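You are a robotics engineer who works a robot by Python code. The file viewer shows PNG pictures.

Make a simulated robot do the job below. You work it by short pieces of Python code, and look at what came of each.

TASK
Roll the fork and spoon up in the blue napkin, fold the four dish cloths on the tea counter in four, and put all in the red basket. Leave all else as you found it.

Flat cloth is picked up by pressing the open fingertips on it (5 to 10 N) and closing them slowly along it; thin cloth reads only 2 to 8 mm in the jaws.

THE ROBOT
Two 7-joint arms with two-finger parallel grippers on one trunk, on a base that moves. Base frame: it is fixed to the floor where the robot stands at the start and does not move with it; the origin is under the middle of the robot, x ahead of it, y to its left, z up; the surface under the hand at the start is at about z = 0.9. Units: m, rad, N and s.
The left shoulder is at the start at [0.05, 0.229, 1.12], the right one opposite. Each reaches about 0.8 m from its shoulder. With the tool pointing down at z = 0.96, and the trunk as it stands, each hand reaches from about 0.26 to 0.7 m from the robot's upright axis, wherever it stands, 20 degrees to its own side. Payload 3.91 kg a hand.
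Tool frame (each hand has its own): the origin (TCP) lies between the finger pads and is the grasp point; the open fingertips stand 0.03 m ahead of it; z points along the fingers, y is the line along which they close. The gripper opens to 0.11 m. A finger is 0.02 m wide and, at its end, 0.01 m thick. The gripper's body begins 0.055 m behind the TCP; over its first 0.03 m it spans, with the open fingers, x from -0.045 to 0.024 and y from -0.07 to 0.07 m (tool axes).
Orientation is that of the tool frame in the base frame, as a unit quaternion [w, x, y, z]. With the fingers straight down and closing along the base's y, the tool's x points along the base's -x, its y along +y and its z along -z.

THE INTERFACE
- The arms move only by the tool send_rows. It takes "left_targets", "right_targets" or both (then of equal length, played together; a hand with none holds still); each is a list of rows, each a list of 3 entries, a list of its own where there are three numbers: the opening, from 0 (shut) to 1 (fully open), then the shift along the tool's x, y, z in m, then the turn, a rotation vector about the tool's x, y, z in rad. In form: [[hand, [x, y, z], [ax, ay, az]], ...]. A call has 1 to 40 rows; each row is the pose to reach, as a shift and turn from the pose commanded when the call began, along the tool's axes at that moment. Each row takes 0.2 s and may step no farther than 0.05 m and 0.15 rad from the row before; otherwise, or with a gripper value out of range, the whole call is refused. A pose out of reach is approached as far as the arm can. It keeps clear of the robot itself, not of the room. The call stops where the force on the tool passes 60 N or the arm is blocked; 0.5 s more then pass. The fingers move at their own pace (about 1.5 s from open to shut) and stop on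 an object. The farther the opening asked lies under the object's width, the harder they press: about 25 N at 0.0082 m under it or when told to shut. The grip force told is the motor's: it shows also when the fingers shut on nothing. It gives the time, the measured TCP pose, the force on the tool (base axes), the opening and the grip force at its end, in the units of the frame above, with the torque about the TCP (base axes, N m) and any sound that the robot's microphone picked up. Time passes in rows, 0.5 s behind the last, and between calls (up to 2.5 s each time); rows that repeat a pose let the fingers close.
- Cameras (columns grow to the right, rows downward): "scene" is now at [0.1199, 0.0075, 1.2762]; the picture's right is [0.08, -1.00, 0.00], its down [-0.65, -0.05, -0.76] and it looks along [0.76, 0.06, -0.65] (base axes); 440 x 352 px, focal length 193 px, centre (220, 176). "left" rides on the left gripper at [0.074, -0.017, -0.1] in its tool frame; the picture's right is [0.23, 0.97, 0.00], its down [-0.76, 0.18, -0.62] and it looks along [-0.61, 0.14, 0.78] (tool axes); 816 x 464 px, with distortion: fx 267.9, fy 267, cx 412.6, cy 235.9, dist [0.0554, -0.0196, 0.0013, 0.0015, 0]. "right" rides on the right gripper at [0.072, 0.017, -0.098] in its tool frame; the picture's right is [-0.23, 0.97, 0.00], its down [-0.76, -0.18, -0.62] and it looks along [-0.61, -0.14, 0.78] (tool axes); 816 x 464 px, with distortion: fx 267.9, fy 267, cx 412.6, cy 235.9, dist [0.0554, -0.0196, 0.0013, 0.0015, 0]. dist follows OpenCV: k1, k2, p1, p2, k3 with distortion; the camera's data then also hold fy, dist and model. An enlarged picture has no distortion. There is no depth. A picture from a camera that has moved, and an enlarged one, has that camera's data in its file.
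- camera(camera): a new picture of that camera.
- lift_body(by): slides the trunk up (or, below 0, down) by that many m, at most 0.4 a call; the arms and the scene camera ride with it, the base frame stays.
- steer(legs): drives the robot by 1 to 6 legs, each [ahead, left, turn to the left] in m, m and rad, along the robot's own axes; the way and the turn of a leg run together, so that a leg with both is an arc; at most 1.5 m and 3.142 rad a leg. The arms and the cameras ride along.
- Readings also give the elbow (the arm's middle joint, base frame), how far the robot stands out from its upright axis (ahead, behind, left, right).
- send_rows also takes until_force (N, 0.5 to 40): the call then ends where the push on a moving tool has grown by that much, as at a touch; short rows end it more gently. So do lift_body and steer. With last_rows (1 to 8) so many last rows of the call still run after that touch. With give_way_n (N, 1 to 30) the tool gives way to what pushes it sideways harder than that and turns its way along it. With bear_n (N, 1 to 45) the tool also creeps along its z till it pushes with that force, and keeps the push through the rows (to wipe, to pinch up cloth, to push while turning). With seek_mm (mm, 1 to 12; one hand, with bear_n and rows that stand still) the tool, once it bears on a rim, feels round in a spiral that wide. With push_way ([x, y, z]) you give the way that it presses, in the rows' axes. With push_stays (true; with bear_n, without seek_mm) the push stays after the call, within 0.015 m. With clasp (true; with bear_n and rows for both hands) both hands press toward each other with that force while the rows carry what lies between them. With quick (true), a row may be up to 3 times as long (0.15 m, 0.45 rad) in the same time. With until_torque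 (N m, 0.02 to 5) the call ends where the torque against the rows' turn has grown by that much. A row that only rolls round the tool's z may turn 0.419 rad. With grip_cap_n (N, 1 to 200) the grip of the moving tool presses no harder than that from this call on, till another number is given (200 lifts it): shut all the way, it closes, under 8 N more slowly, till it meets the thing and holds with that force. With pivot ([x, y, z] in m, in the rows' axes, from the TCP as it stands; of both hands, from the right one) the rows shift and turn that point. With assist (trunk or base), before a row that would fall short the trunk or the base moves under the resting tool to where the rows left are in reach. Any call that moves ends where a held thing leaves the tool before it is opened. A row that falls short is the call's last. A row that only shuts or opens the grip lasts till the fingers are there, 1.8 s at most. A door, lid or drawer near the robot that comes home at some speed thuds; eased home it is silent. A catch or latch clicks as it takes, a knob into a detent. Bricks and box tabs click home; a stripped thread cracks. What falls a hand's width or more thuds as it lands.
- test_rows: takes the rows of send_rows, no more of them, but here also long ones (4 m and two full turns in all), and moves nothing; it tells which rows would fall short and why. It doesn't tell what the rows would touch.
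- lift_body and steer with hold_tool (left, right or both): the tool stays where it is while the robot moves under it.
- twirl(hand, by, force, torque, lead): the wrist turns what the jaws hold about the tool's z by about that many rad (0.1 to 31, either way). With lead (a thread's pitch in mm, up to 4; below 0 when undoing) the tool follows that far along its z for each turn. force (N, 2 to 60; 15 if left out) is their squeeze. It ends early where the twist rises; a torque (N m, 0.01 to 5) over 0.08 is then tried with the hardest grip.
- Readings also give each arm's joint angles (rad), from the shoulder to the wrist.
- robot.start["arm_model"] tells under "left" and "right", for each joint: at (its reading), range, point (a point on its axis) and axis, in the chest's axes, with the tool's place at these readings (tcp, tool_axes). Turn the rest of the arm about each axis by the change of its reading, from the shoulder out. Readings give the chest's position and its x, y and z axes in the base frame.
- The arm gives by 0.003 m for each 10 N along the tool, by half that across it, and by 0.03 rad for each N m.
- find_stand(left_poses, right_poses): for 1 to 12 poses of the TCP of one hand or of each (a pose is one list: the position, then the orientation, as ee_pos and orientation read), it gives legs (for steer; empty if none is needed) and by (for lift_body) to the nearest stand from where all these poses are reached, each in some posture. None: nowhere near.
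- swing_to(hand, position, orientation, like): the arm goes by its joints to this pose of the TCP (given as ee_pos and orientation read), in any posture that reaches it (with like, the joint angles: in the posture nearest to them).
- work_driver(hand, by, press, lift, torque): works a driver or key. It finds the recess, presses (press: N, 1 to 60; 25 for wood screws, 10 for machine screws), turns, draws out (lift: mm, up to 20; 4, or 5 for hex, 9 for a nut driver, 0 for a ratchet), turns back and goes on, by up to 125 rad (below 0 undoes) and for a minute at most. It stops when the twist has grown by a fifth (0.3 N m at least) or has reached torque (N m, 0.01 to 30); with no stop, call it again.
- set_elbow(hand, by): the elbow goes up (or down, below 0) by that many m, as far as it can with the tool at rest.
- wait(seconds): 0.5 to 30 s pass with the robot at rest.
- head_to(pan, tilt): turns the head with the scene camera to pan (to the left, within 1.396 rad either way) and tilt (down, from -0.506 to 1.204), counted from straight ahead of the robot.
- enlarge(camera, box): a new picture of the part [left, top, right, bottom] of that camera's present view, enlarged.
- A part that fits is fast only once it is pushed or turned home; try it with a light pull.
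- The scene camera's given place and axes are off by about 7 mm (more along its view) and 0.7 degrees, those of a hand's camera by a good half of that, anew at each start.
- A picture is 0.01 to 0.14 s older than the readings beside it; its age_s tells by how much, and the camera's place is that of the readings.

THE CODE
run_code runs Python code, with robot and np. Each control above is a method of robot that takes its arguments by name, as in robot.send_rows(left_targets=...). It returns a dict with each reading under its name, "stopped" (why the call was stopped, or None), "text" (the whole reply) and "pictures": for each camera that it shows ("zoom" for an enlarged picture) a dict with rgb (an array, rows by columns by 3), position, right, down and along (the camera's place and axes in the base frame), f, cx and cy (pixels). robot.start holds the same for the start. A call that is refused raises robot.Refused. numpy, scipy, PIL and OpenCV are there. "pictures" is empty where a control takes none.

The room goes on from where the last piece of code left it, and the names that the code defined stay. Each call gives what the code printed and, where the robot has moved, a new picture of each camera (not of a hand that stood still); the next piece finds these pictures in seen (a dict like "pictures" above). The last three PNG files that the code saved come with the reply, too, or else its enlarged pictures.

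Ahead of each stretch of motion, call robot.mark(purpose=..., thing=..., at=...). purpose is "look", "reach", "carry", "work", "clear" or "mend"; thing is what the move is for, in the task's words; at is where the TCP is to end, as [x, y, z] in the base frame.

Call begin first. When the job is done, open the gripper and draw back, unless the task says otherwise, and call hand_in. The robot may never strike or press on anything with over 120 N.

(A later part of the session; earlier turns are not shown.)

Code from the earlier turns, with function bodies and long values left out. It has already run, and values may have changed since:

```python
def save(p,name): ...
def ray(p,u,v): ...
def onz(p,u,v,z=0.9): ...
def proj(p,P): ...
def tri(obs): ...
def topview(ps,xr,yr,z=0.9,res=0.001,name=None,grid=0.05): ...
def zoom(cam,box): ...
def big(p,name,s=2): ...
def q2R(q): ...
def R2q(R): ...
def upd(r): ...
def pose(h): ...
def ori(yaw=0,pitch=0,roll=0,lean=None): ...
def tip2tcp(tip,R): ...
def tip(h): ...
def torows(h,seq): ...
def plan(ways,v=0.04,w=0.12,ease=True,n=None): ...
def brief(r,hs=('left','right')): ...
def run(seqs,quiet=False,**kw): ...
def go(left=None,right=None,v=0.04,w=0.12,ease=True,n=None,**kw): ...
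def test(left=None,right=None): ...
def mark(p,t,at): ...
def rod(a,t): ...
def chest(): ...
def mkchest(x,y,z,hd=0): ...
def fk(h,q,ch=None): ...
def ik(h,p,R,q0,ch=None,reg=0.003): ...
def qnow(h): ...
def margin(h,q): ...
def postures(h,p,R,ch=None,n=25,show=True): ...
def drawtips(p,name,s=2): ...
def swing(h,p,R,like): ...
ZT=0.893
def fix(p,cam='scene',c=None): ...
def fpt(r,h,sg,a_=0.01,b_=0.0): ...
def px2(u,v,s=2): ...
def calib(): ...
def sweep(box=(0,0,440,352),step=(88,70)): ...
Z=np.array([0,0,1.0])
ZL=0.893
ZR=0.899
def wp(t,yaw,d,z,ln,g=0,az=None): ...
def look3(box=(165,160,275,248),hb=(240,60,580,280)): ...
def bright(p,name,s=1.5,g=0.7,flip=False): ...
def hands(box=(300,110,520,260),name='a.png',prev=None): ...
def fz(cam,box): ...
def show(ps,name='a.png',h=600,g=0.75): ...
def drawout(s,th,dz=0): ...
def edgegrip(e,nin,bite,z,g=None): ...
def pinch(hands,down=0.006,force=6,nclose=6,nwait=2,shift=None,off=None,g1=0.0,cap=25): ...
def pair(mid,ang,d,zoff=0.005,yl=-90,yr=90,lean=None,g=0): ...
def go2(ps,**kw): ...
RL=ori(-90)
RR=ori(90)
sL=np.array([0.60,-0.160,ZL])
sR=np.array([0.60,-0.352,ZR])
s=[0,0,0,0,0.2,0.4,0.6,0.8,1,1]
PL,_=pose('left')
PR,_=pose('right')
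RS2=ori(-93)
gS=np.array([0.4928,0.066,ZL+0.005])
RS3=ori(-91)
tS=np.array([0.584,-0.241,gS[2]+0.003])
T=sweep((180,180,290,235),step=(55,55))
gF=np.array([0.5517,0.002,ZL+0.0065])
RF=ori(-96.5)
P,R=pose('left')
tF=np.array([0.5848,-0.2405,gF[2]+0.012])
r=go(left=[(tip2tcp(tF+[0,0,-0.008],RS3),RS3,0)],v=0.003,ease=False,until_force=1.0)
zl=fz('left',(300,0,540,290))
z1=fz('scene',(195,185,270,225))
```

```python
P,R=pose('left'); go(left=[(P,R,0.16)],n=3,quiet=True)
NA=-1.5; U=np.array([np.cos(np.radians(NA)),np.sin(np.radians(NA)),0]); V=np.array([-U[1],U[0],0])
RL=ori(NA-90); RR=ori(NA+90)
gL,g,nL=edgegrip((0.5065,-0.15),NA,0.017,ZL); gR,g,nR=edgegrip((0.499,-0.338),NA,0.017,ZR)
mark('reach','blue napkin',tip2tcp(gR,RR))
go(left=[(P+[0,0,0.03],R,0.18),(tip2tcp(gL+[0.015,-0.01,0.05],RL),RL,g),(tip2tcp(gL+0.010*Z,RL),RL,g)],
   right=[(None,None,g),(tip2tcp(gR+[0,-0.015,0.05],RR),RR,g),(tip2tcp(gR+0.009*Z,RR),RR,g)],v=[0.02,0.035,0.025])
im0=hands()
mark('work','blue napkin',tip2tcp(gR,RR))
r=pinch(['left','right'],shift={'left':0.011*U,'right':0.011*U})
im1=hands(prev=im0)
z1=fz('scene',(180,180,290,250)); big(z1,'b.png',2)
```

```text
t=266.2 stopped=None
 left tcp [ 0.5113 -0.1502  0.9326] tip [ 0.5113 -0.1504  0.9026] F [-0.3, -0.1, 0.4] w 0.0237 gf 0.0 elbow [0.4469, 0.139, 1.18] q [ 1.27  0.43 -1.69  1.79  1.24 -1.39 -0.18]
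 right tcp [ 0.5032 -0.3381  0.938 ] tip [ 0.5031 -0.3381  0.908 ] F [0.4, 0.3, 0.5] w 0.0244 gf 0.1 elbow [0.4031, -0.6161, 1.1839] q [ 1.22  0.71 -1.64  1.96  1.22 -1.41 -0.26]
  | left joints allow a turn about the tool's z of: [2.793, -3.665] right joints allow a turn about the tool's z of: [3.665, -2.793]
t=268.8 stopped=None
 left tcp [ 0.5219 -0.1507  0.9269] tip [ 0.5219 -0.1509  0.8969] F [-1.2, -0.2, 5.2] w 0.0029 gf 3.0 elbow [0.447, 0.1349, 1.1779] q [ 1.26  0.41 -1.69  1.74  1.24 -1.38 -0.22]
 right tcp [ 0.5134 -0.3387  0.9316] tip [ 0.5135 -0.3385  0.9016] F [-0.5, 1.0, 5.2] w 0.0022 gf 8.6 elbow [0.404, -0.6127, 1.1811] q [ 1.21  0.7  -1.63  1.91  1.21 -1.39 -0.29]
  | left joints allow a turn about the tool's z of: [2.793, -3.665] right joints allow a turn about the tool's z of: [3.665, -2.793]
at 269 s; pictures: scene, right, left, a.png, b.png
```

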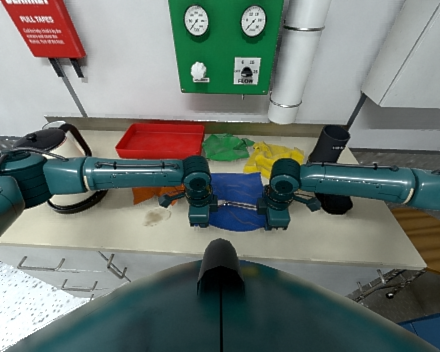

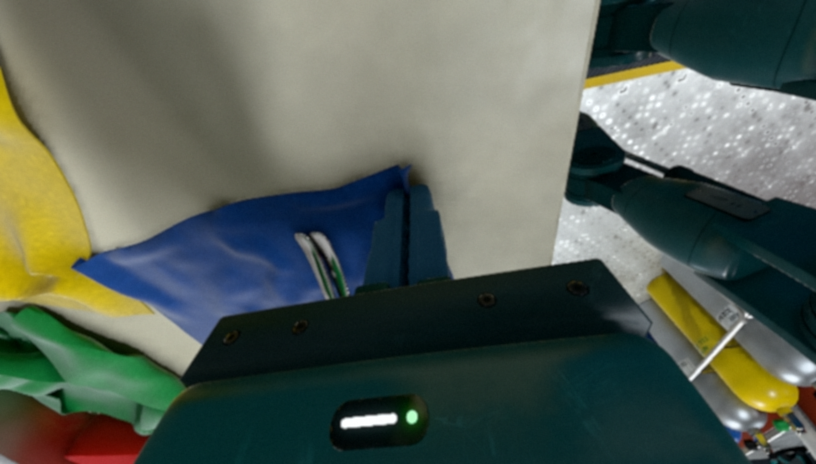

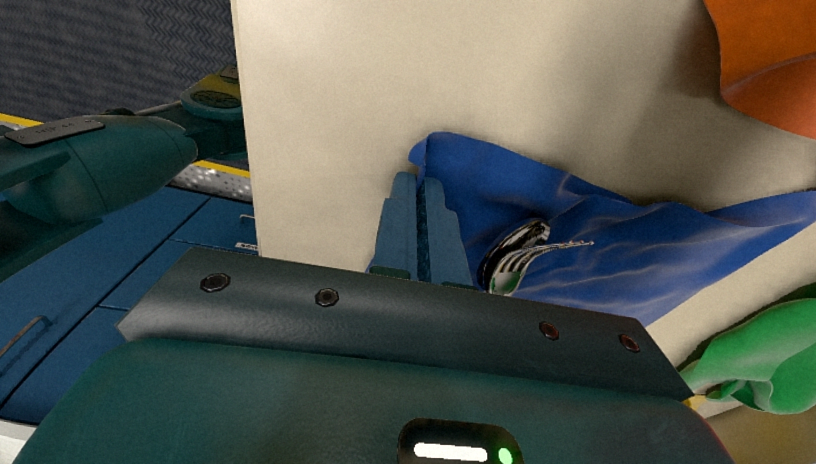

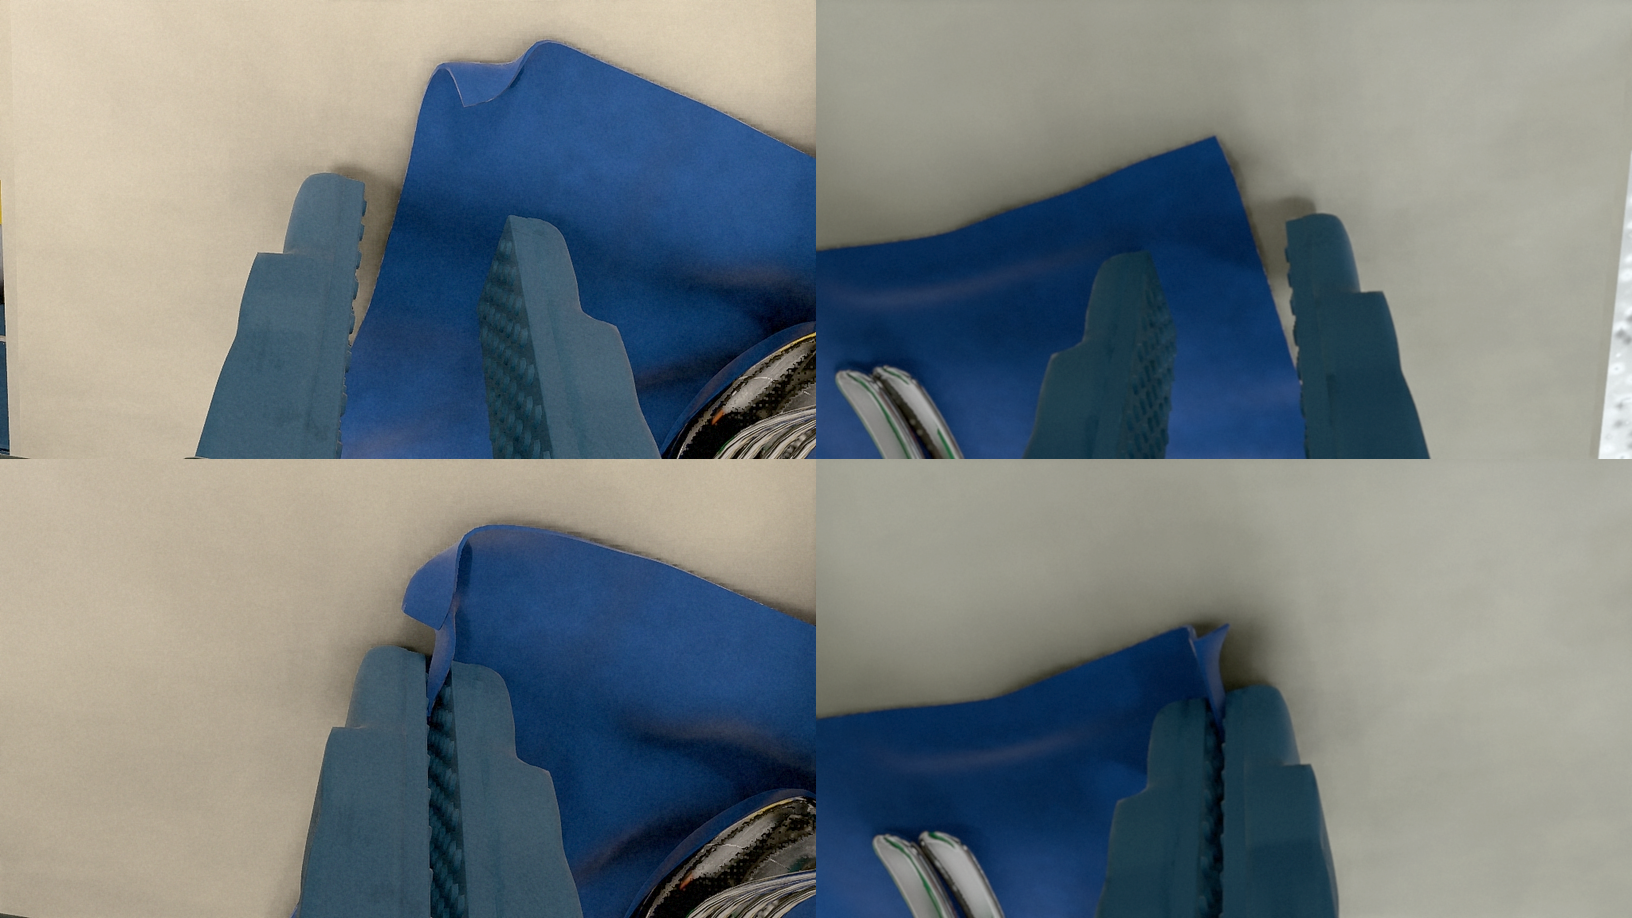

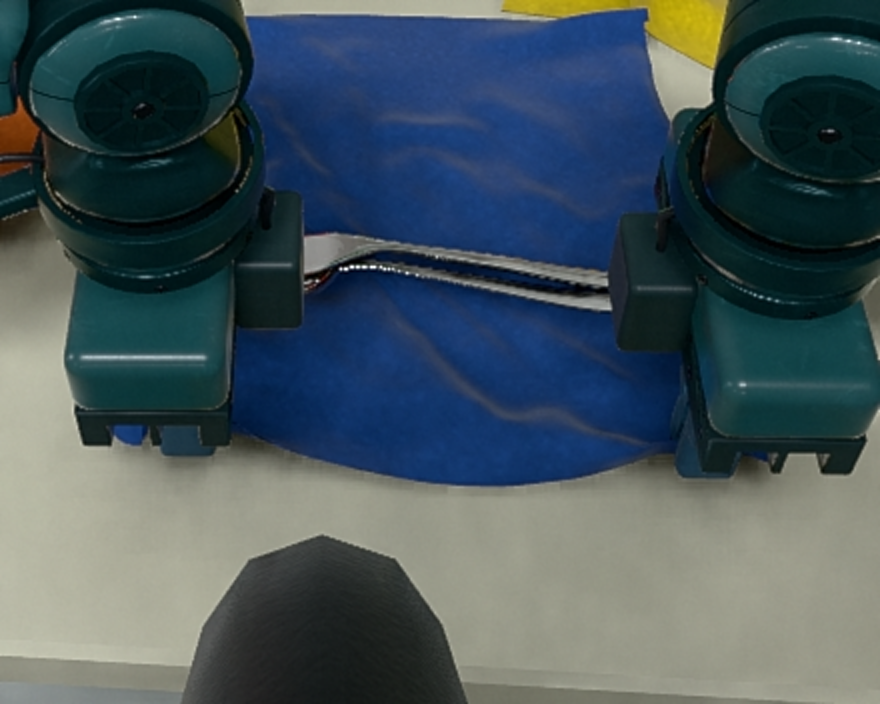

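```python
tL=tip('left'); tR=tip('right')
def wq(t,yaw,d,z,ln,g=0,az=180,dv=0):
    R=ori(yaw,lean=(NA+az,ln)); return (tip2tcp(t+d*U+z*Z+dv*V,R),R,g)
mark('work','blue napkin',wq(tR,NA+90,0.092,0.02,28)[0])
go(left=[wq(tL,NA-90,0.004,0.012,2,dv=0.002),wq(tL,NA-90,0.022,0.04,10,dv=0.003),wq(tL,NA-90,0.055,0.05,20,dv=0.003),wq(tL,NA-90,0.088,0.036,28,dv=0.003)],
   right=[wq(tR,NA+90,0.004,0.012,2,dv=-0.001),wq(tR,NA+90,0.022,0.038,10,dv=-0.002),wq(tR,NA+90,0.055,0.044,20,dv=-0.002),wq(tR,NA+90,0.088,0.024,28,dv=-0.002)],v=[0.008,0.014,0.014,0.012],w=0.07)
_=look3(box=(180,160,290,248),hb=(240,60,580,280))
```

```text
t=271.7 stopped=None
 left tcp [ 0.6243 -0.1509  0.9563] tip [ 0.6102 -0.1505  0.9298] F [-0.4, -0.8, 0.4] w 0.0016 gf 24.7 elbow [0.4691, 0.0081, 1.1882] q [ 1.3  -0.   -1.55  0.64  1.68 -1.77 -0.94]
 right tcp [ 0.6159 -0.3426  0.9497] tip [ 0.6017 -0.3424  0.9232] F [-1.5, 0.3, 0.6] w 0.0022 gf 8.6 elbow [0.459, -0.5039, 1.1829] q [ 1.28  0.31 -1.53  0.93  1.67 -1.75 -0.91]
  | left joints allow a turn about the tool's z of: [1.92, -4.014] right joints allow a turn about the tool's z of: [3.84, -2.094]
at 272 s; pictures: scene, right, left, b.png, a.png
```

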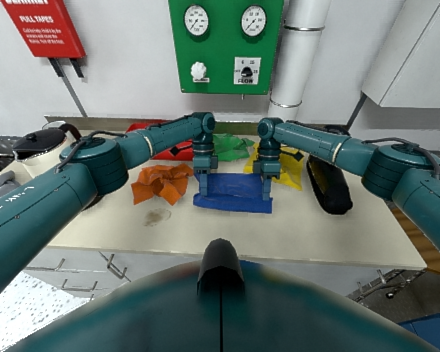

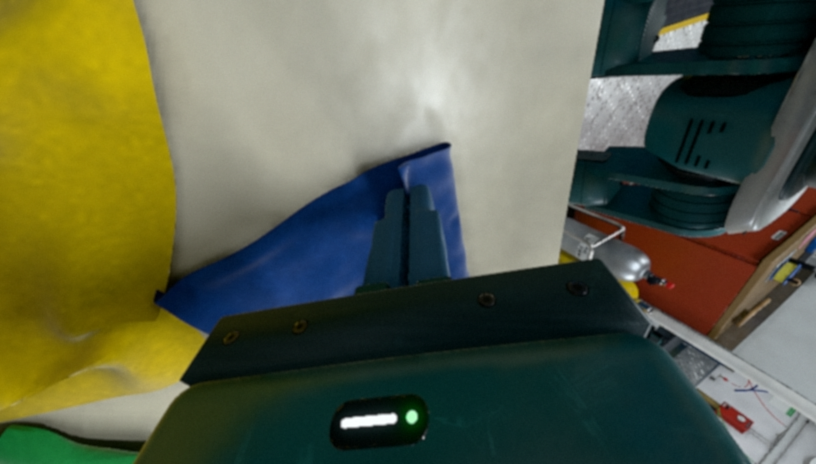

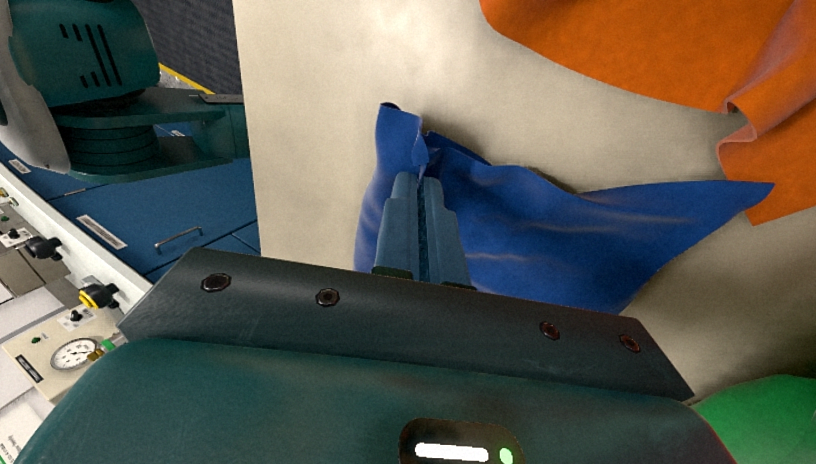

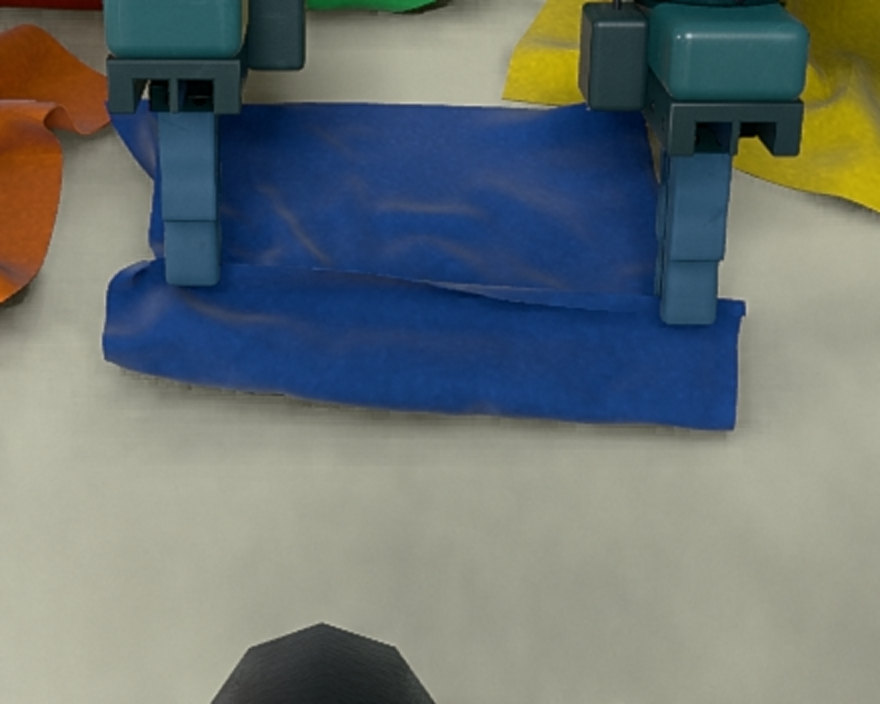

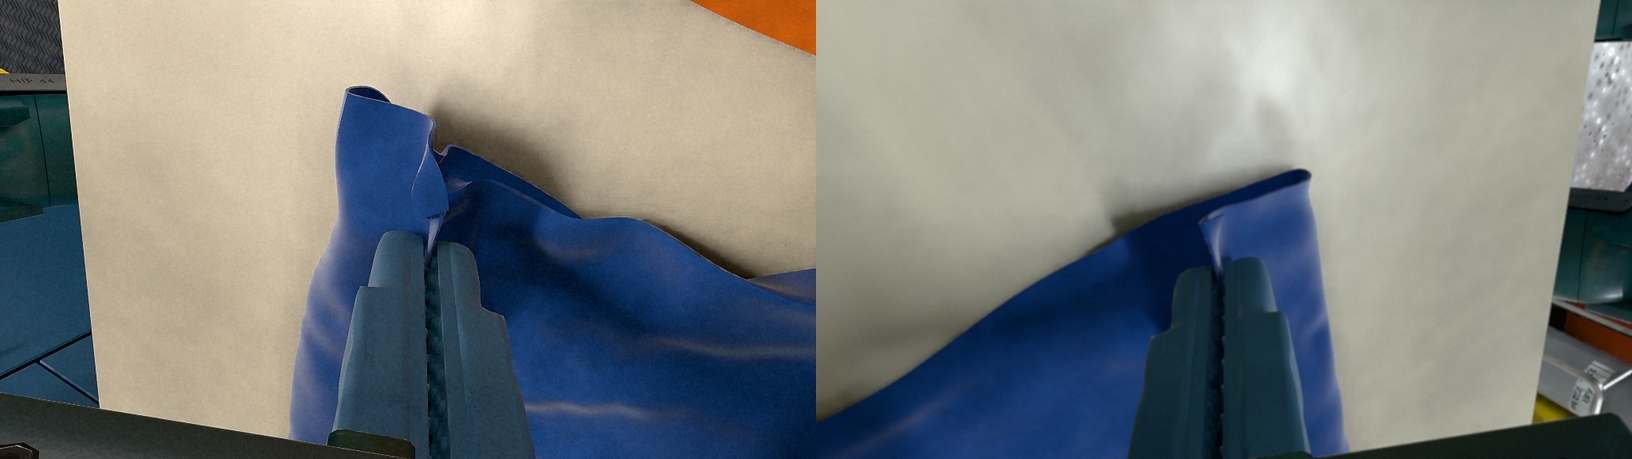

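```python
go(left=[wq(tL,NA-90,0.100,0.024,28,dv=0.003)],right=[wq(tR,NA+90,0.097,0.014,28,dv=-0.002)],v=0.007,quiet=True)
gL,g,nL=edgegrip((0.739,-0.152),180+NA,0.017,ZL); gR=np.array([0.7215,-0.322,ZR])
mark('reach','blue napkin',tip2tcp(gR,RR))
go(left=[wq(tL,NA-90,0.103,0.024,26,0.17),wq(tL,NA-90,0.128,0.045,14,g),(tip2tcp(gL+[-0.02,0,0.04],RL),RL,g),(tip2tcp(gL+0.012*Z,RL),RL,g)],
   right=[wq(tR,NA+90,0.100,0.014,26,0.17),wq(tR,NA+90,0.128,0.04,14,g),(tip2tcp(gR+[-0.02,0,0.04],RR),RR,g),(tip2tcp(gR+0.014*Z,RR),RR,g)],v=[0.0015,0.015,0.03,0.02])
im0=hands((250,80,570,280))
z1=fz('scene',(180,160,290,240)); big(z1,'b.png',2)
topview([z1],(0.5,0.78),(-0.42,-0.06),z=ZT+0.008,res=0.0005,name='c.png',grid=0.02)
```

```text
t=275.5 stopped=None
 left tcp [ 0.7347 -0.151   0.9351] tip [ 0.7348 -0.151   0.9051] F [-0.3, -0.1, 0.1] w 0.0241 gf 0.1 elbow [0.464, -0.0368, 1.1943] q [ 1.32 -0.15 -1.58  0.3   1.47 -1.34 -1.13]
 right tcp [ 0.7217 -0.3217  0.9426] tip [ 0.7217 -0.3219  0.9126] F [0.3, 0.6, 0.5] w 0.0241 gf 0.1 elbow [0.469, -0.4711, 1.193] q [ 1.32  0.2  -1.55  0.79  1.41 -1.38 -0.94]
  | left joints allow a turn about the tool's z of: [1.92, -4.014] right joints allow a turn about the tool's z of: [4.014, -1.92]
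at 275 s; pictures: scene, right, left, a.png, b.png, c.png
```

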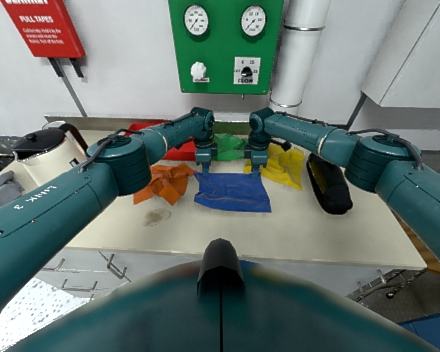

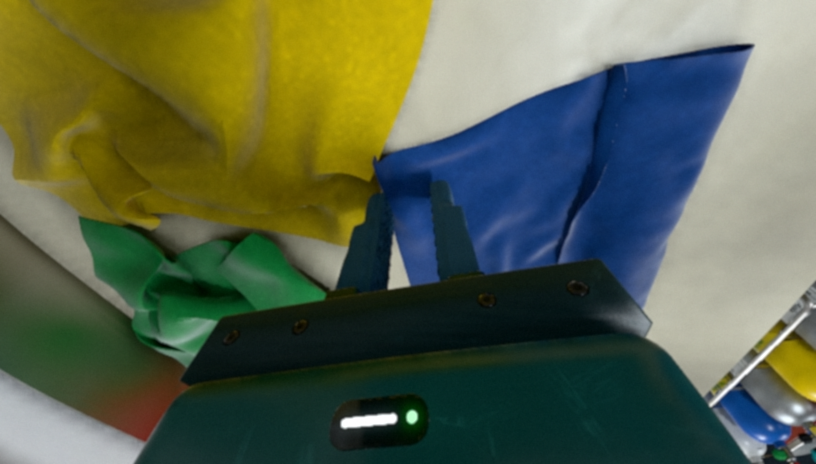

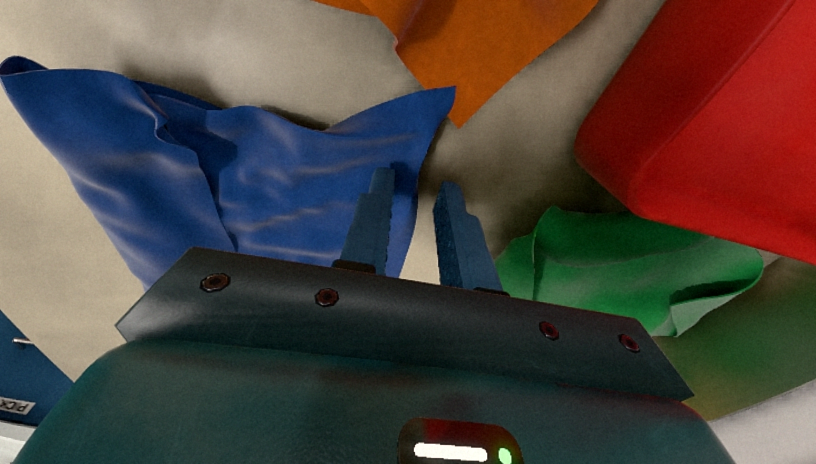

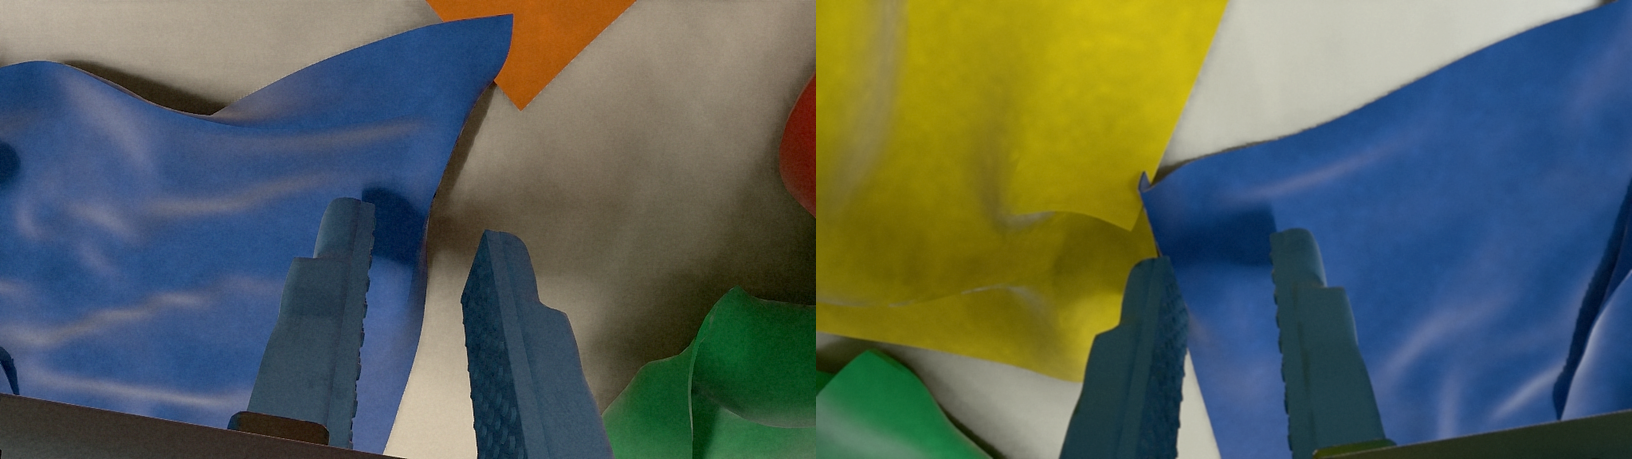

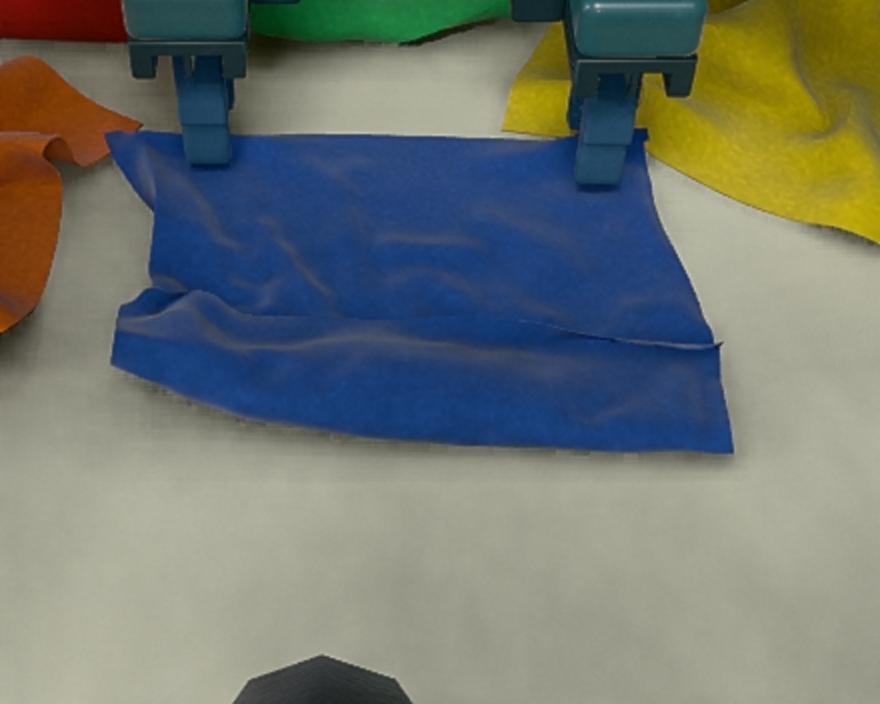

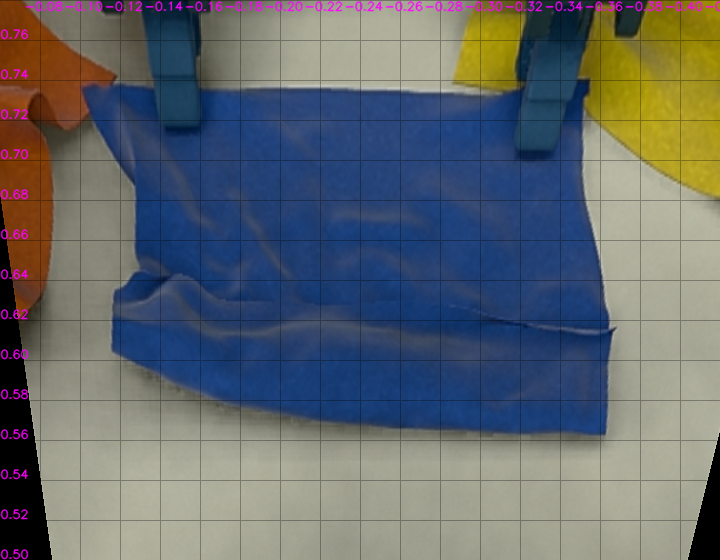

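```python
mark('work','blue napkin',tip2tcp(gR,RR))
r=pinch(['left','right'],down={'left':0.007,'right':0.009},off={'left':-0.008*U,'right':-0.002*U},shift={'left':-0.007*U,'right':-0.005*U})
im1=hands((250,80,570,280))
assert min(r['left_grip_width'],r['right_grip_width'])>0.0013
tL=tip('left'); tR=tip('right')
go(left=[wq(tL,NA-90,-0.006,0.018,2,az=0),wq(tL,NA-90,-0.04,0.068,10,az=0)],right=[wq(tR,NA+90,-0.006,0.018,2,az=0),wq(tR,NA+90,-0.04,0.068,10,az=0,dv=-0.004)],v=[0.012,0.02],w=0.08)
im2=hands((250,80,570,280),prev=im1)
```

```text
t=278.0 stopped=None
 left tcp [ 0.7193 -0.151   0.9249] tip [ 0.7195 -0.151   0.8949] F [0.3, -0.1, 5.9] w 0.0019 gf 24.9 elbow [0.4678, -0.002, 1.187] q [ 1.3  -0.03 -1.59  0.55  1.44 -1.33 -0.99]
 right tcp [ 0.7151 -0.3216  0.9301] tip [ 0.7152 -0.3218  0.9001] F [1.7, 0.5, 7.2] w 0.0019 gf 5.8 elbow [0.4662, -0.4749, 1.1861] q [ 1.3   0.21 -1.55  0.82  1.39 -1.36 -0.92]
  | left joints allow a turn about the tool's z of: [1.92, -4.014] right joints allow a turn about the tool's z of: [4.014, -2.094]
t=280.0 stopped=None
 left tcp [ 0.6744 -0.1498  0.9896] tip [ 0.6796 -0.15    0.9601] F [-0.1, -1.0, -0.1] w 0.0019 gf 25.2 elbow [0.4692, 0.0951, 1.2171] q [ 1.4   0.28 -1.61  1.29  1.29 -1.35 -0.55]
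 right tcp [ 0.6696 -0.3253  0.9948] tip [ 0.6748 -0.3252  0.9652] F [1.1, 1.8, 0.4] w 0.0019 gf 4.8 elbow [0.448, -0.557, 1.213] q [ 1.37  0.49 -1.54  1.44  1.26 -1.38 -0.57]
  | left joints allow a turn about the tool's z of: [2.443, -3.665] right joints allow a turn about the tool's z of: [3.665, -2.443]
at 280 s; pictures: scene, right, left, a.png
```

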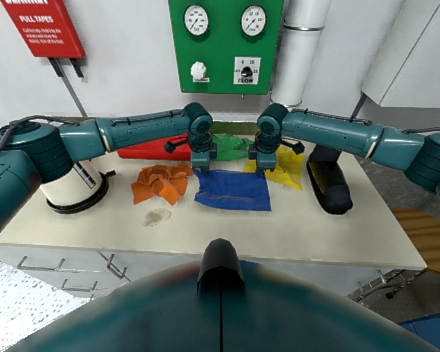

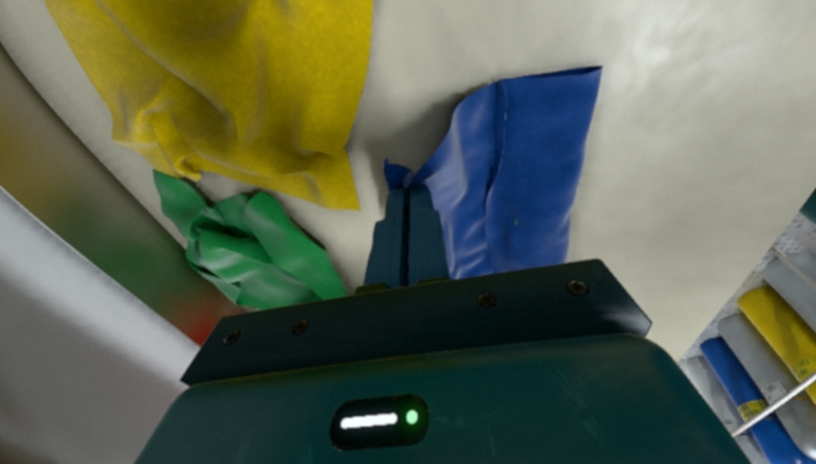

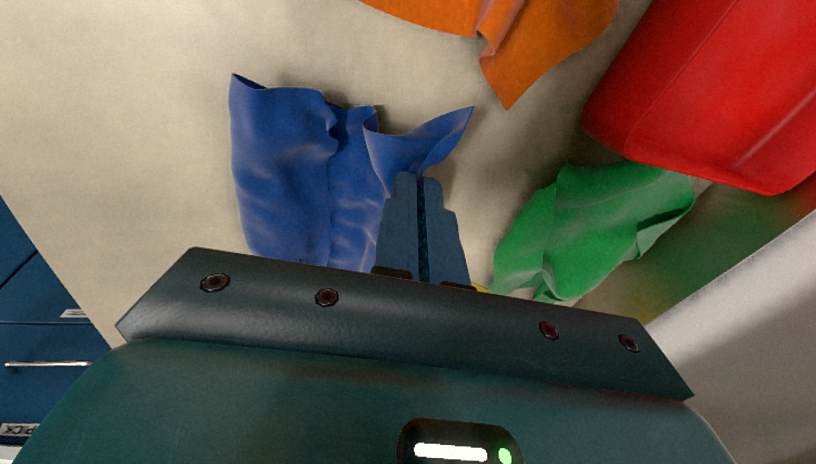

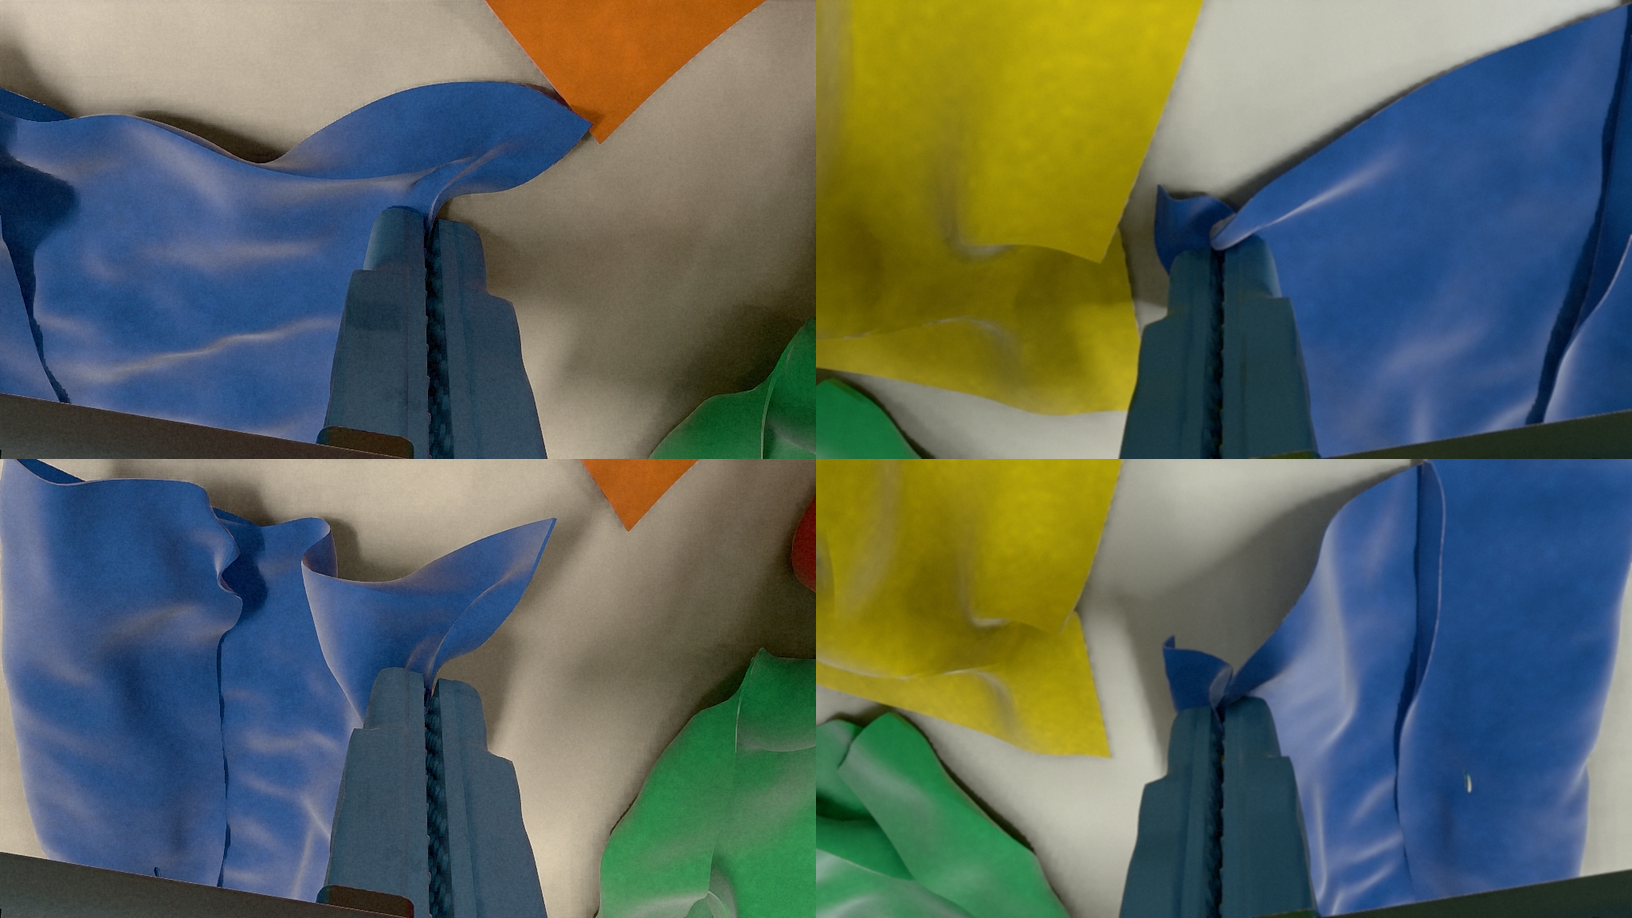

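```python
def wa(t,yaw,ln,g=0,az=0):
    R=ori(yaw,lean=(NA+az,ln)); return (tip2tcp(t,R),R,g)
mark('work','blue napkin',wa([0.50,-0.332,0.92],NA+90,36)[0])
go(left=[wa([0.62,-0.154,0.987],NA-90,20),wa([0.562,-0.158,0.958],NA-90,30),wa([0.528,-0.159,0.918],NA-90,36)],
   right=[wa([0.608,-0.329,0.992],NA+90,20),wa([0.545,-0.333,0.96],NA+90,30),wa([0.505,-0.334,0.92],NA+90,36)],v=[0.018,0.016,0.012],w=0.08)
_=look3(box=(180,170,290,258),hb=(260,40,560,260))
```

```text
t=283.5 stopped=None
 left tcp [ 0.5111 -0.1589  0.9428] tip [ 0.5285 -0.1593  0.9184] F [-0.3, -0.8, 0.2] w 0.0019 gf 24.9 elbow [0.4491, 0.129, 1.1781] q [ 1.27  0.39 -1.92  2.08  0.49 -1.49  0.3 ]
 right tcp [ 0.4873 -0.3333  0.9449] tip [ 0.5049 -0.334   0.9206] F [1.5, 2.9, 2.0] w 0.0019 gf 5.0 elbow [0.3898, -0.6219, 1.1651] q [ 1.15  0.73 -1.86  2.3   0.32 -1.5   0.21]
  | left joints allow a turn about the tool's z of: [4.014, -3.84] right joints allow a turn about the tool's z of: [4.189, -3.84]
at 284 s; pictures: scene, right, left, b.png, a.png
```

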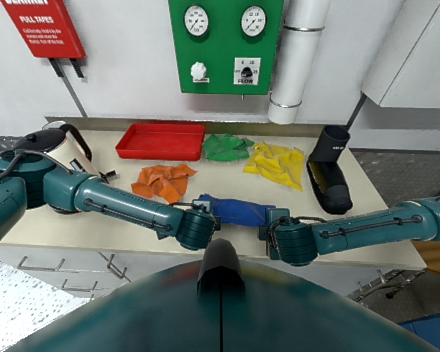

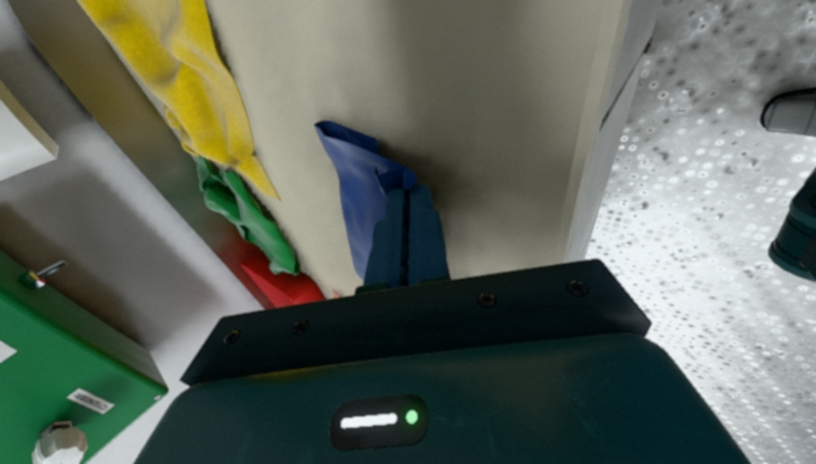

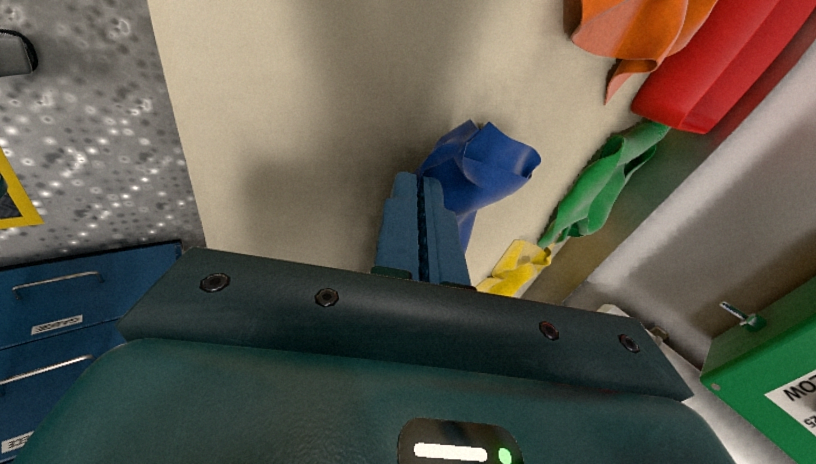

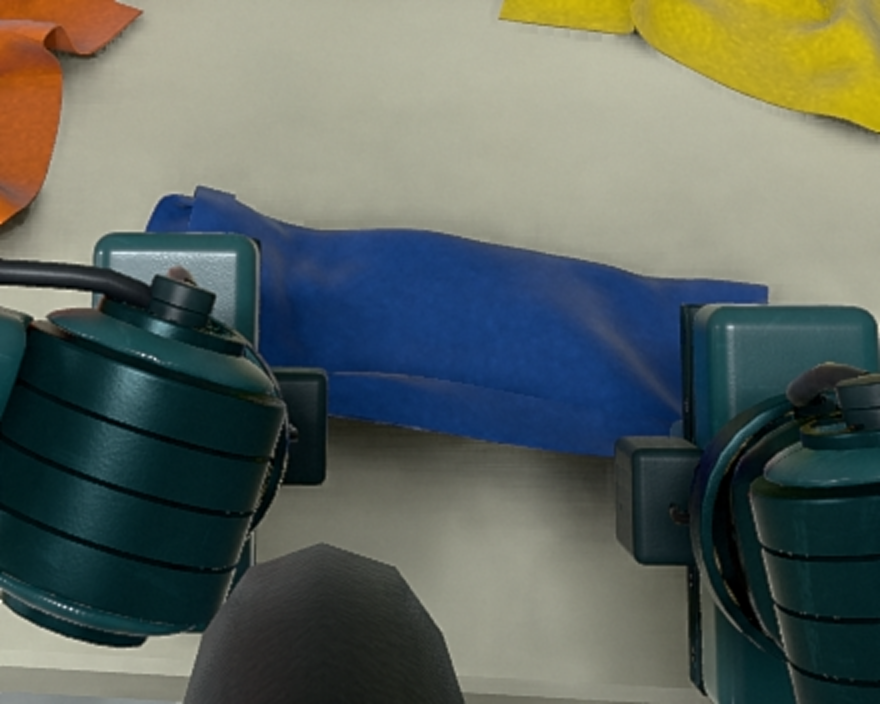

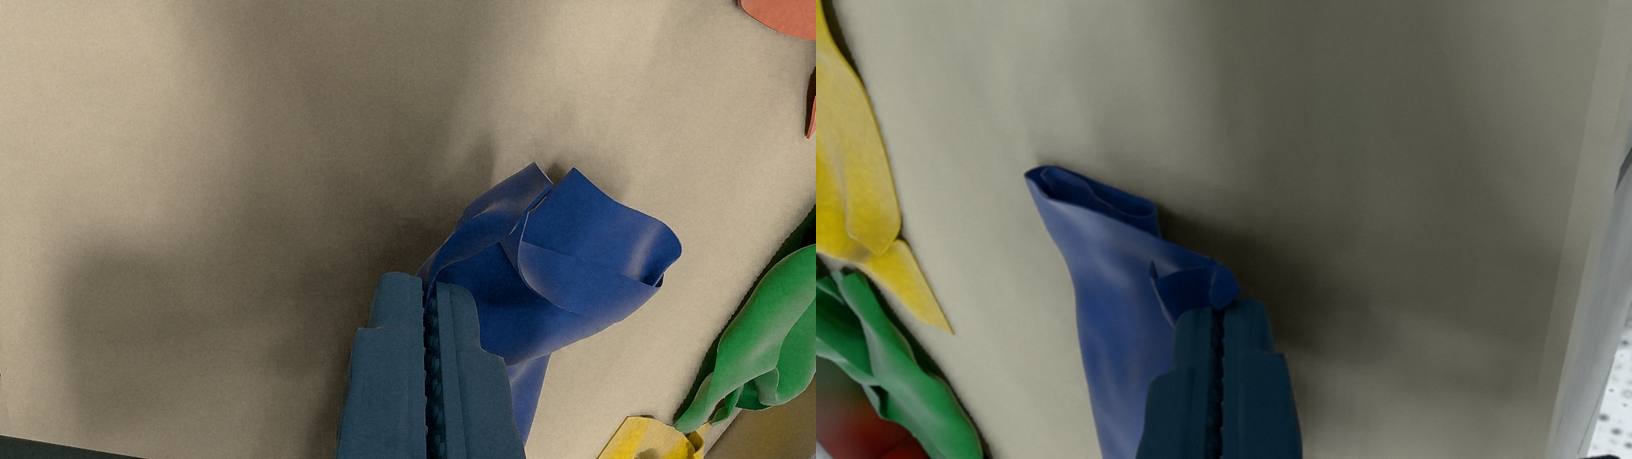

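```python
go(left=[wa([0.521,-0.159,0.910],NA-90,38)],right=[wa([0.499,-0.334,0.914],NA+90,38)],n=2,quiet=True)
go(left=[wa([0.518,-0.159,0.912],NA-90,38,0.15),wa([0.50,-0.157,0.93],NA-90,32,0.3),wa([0.56,-0.075,1.0],-98,0,0.55)],
   right=[wa([0.496,-0.334,0.916],NA+90,38,0.15),wa([0.478,-0.336,0.934],NA+90,32,0.3),wa([0.545,-0.40,1.0],82,0,0.6)],v=[0.0015,0.012,0.035],w=0.13)
T=sweep((185,180,290,240),step=(53,40))
topview(T,(0.46,0.68),(-0.42,-0.06),z=ZT+0.010,res=0.0004,name='c.png',grid=0.02)
_=hands((300,130,540,290))
```

```text
t=286.9 stopped=None
 left tcp [ 0.5613 -0.0743  1.0301] tip [ 0.5612 -0.0745  1.0001] F [-0.2, -0.2, 0.2] w 0.0611 gf 0.1 elbow [0.4311, 0.196, 1.2489] q [ 1.5   0.63 -1.64  1.81  1.49 -1.48 -0.53]
 right tcp [ 0.545  -0.4002  1.0311] tip [ 0.5451 -0.4002  1.0011] F [0.4, 0.9, 0.5] w 0.0665 gf 0.1 elbow [0.3831, -0.653, 1.2371] q [ 1.42  0.87 -1.54  1.94  1.44 -1.52 -0.36]
  | left joints allow a turn about the tool's z of: [2.443, -3.491] right joints allow a turn about the tool's z of: [3.316, -2.618]
at 287 s; pictures: scene, right, left, c.png, a.png
```

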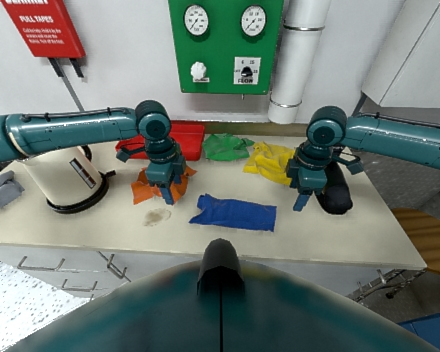

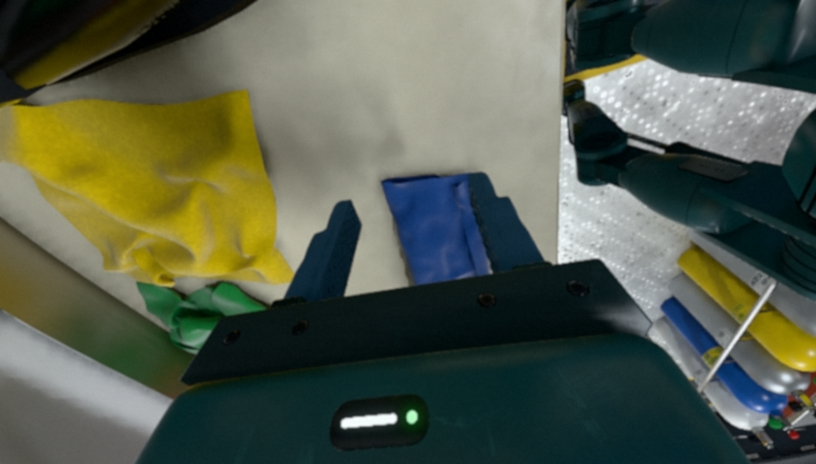

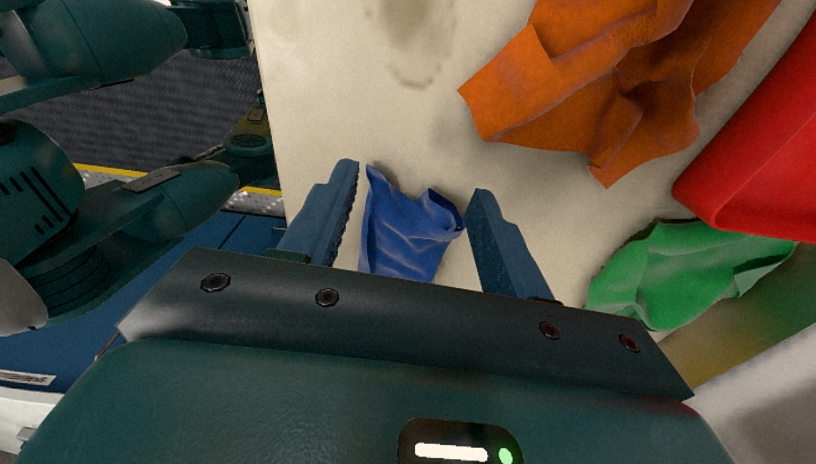

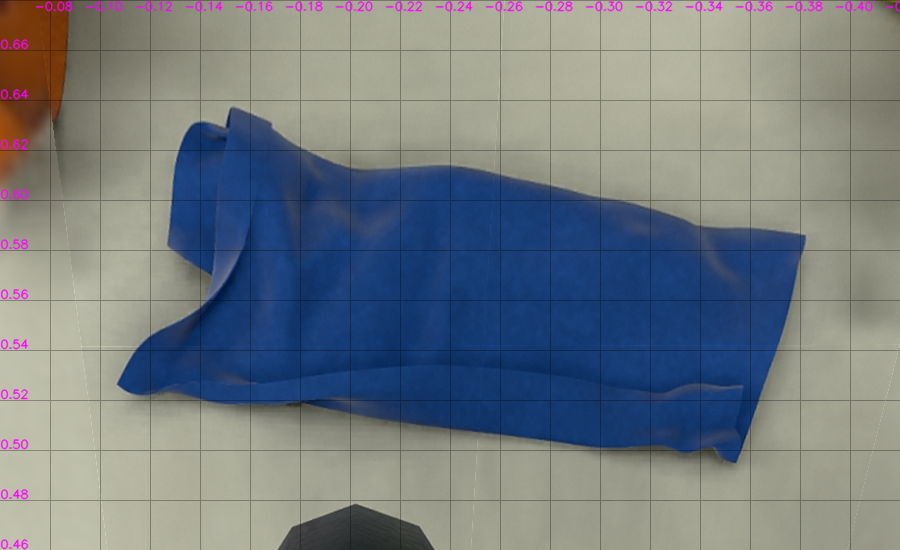

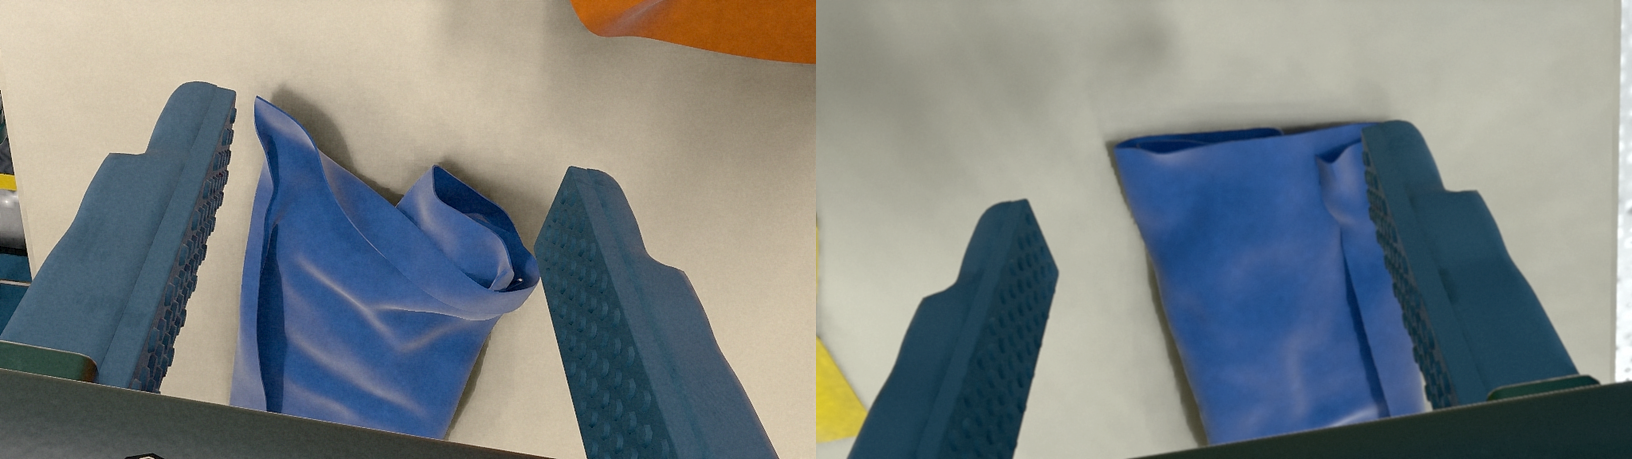

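```python
NA=-8; U=np.array([np.cos(np.radians(NA)),np.sin(np.radians(NA)),0]); V=np.array([-U[1],U[0],0])
RL=ori(NA-90); RR=ori(NA+90)
gL=np.array([0.592,-0.145,ZL+0.003]); gR=np.array([0.560,-0.368,ZR+0.002]); g=0.076/0.11
mark('reach','blue napkin',tip2tcp(gR,RR))
go(left=[(tip2tcp(gL+[0,0.01,0.055],RL),RL,g),(tip2tcp(gL+0.012*Z,RL),RL,g)],right=[(tip2tcp(gR+[0,-0.004,0.055],RR),RR,g),(tip2tcp(gR+0.012*Z,RR),RR,g)],v=[0.03,0.02])
im0=hands((280,110,550,280))
zl=fz('left',(280,110,550,280)); zr=fz('right',(280,110,550,280)); drawtips(zl,'b.png',1.2); drawtips(zr,'c.png',1.2)
```

```text
t=288.7 stopped=None
 left tcp [ 0.5927 -0.145   0.937 ] tip [ 0.5928 -0.1449  0.907 ] F [-0.3, -0.1, 0.3] w 0.0760 gf 0.0 elbow [0.4611, 0.115, 1.2] q [ 1.35  0.34 -1.71  1.48  1.37 -1.34 -0.53]
 right tcp [ 0.5606 -0.3685  0.9423] tip [ 0.5606 -0.3685  0.9123] F [0.3, 0.4, 1.0] w 0.0768 gf 0.0 elbow [0.405, -0.618, 1.1941] q [ 1.26  0.72 -1.61  1.77  1.29 -1.39 -0.35]
  | left joints allow a turn about the tool's z of: [2.443, -4.189] right joints allow a turn about the tool's z of: [3.665, -2.618]
at 289 s; pictures: scene, right, left, a.png, b.png, c.png
```

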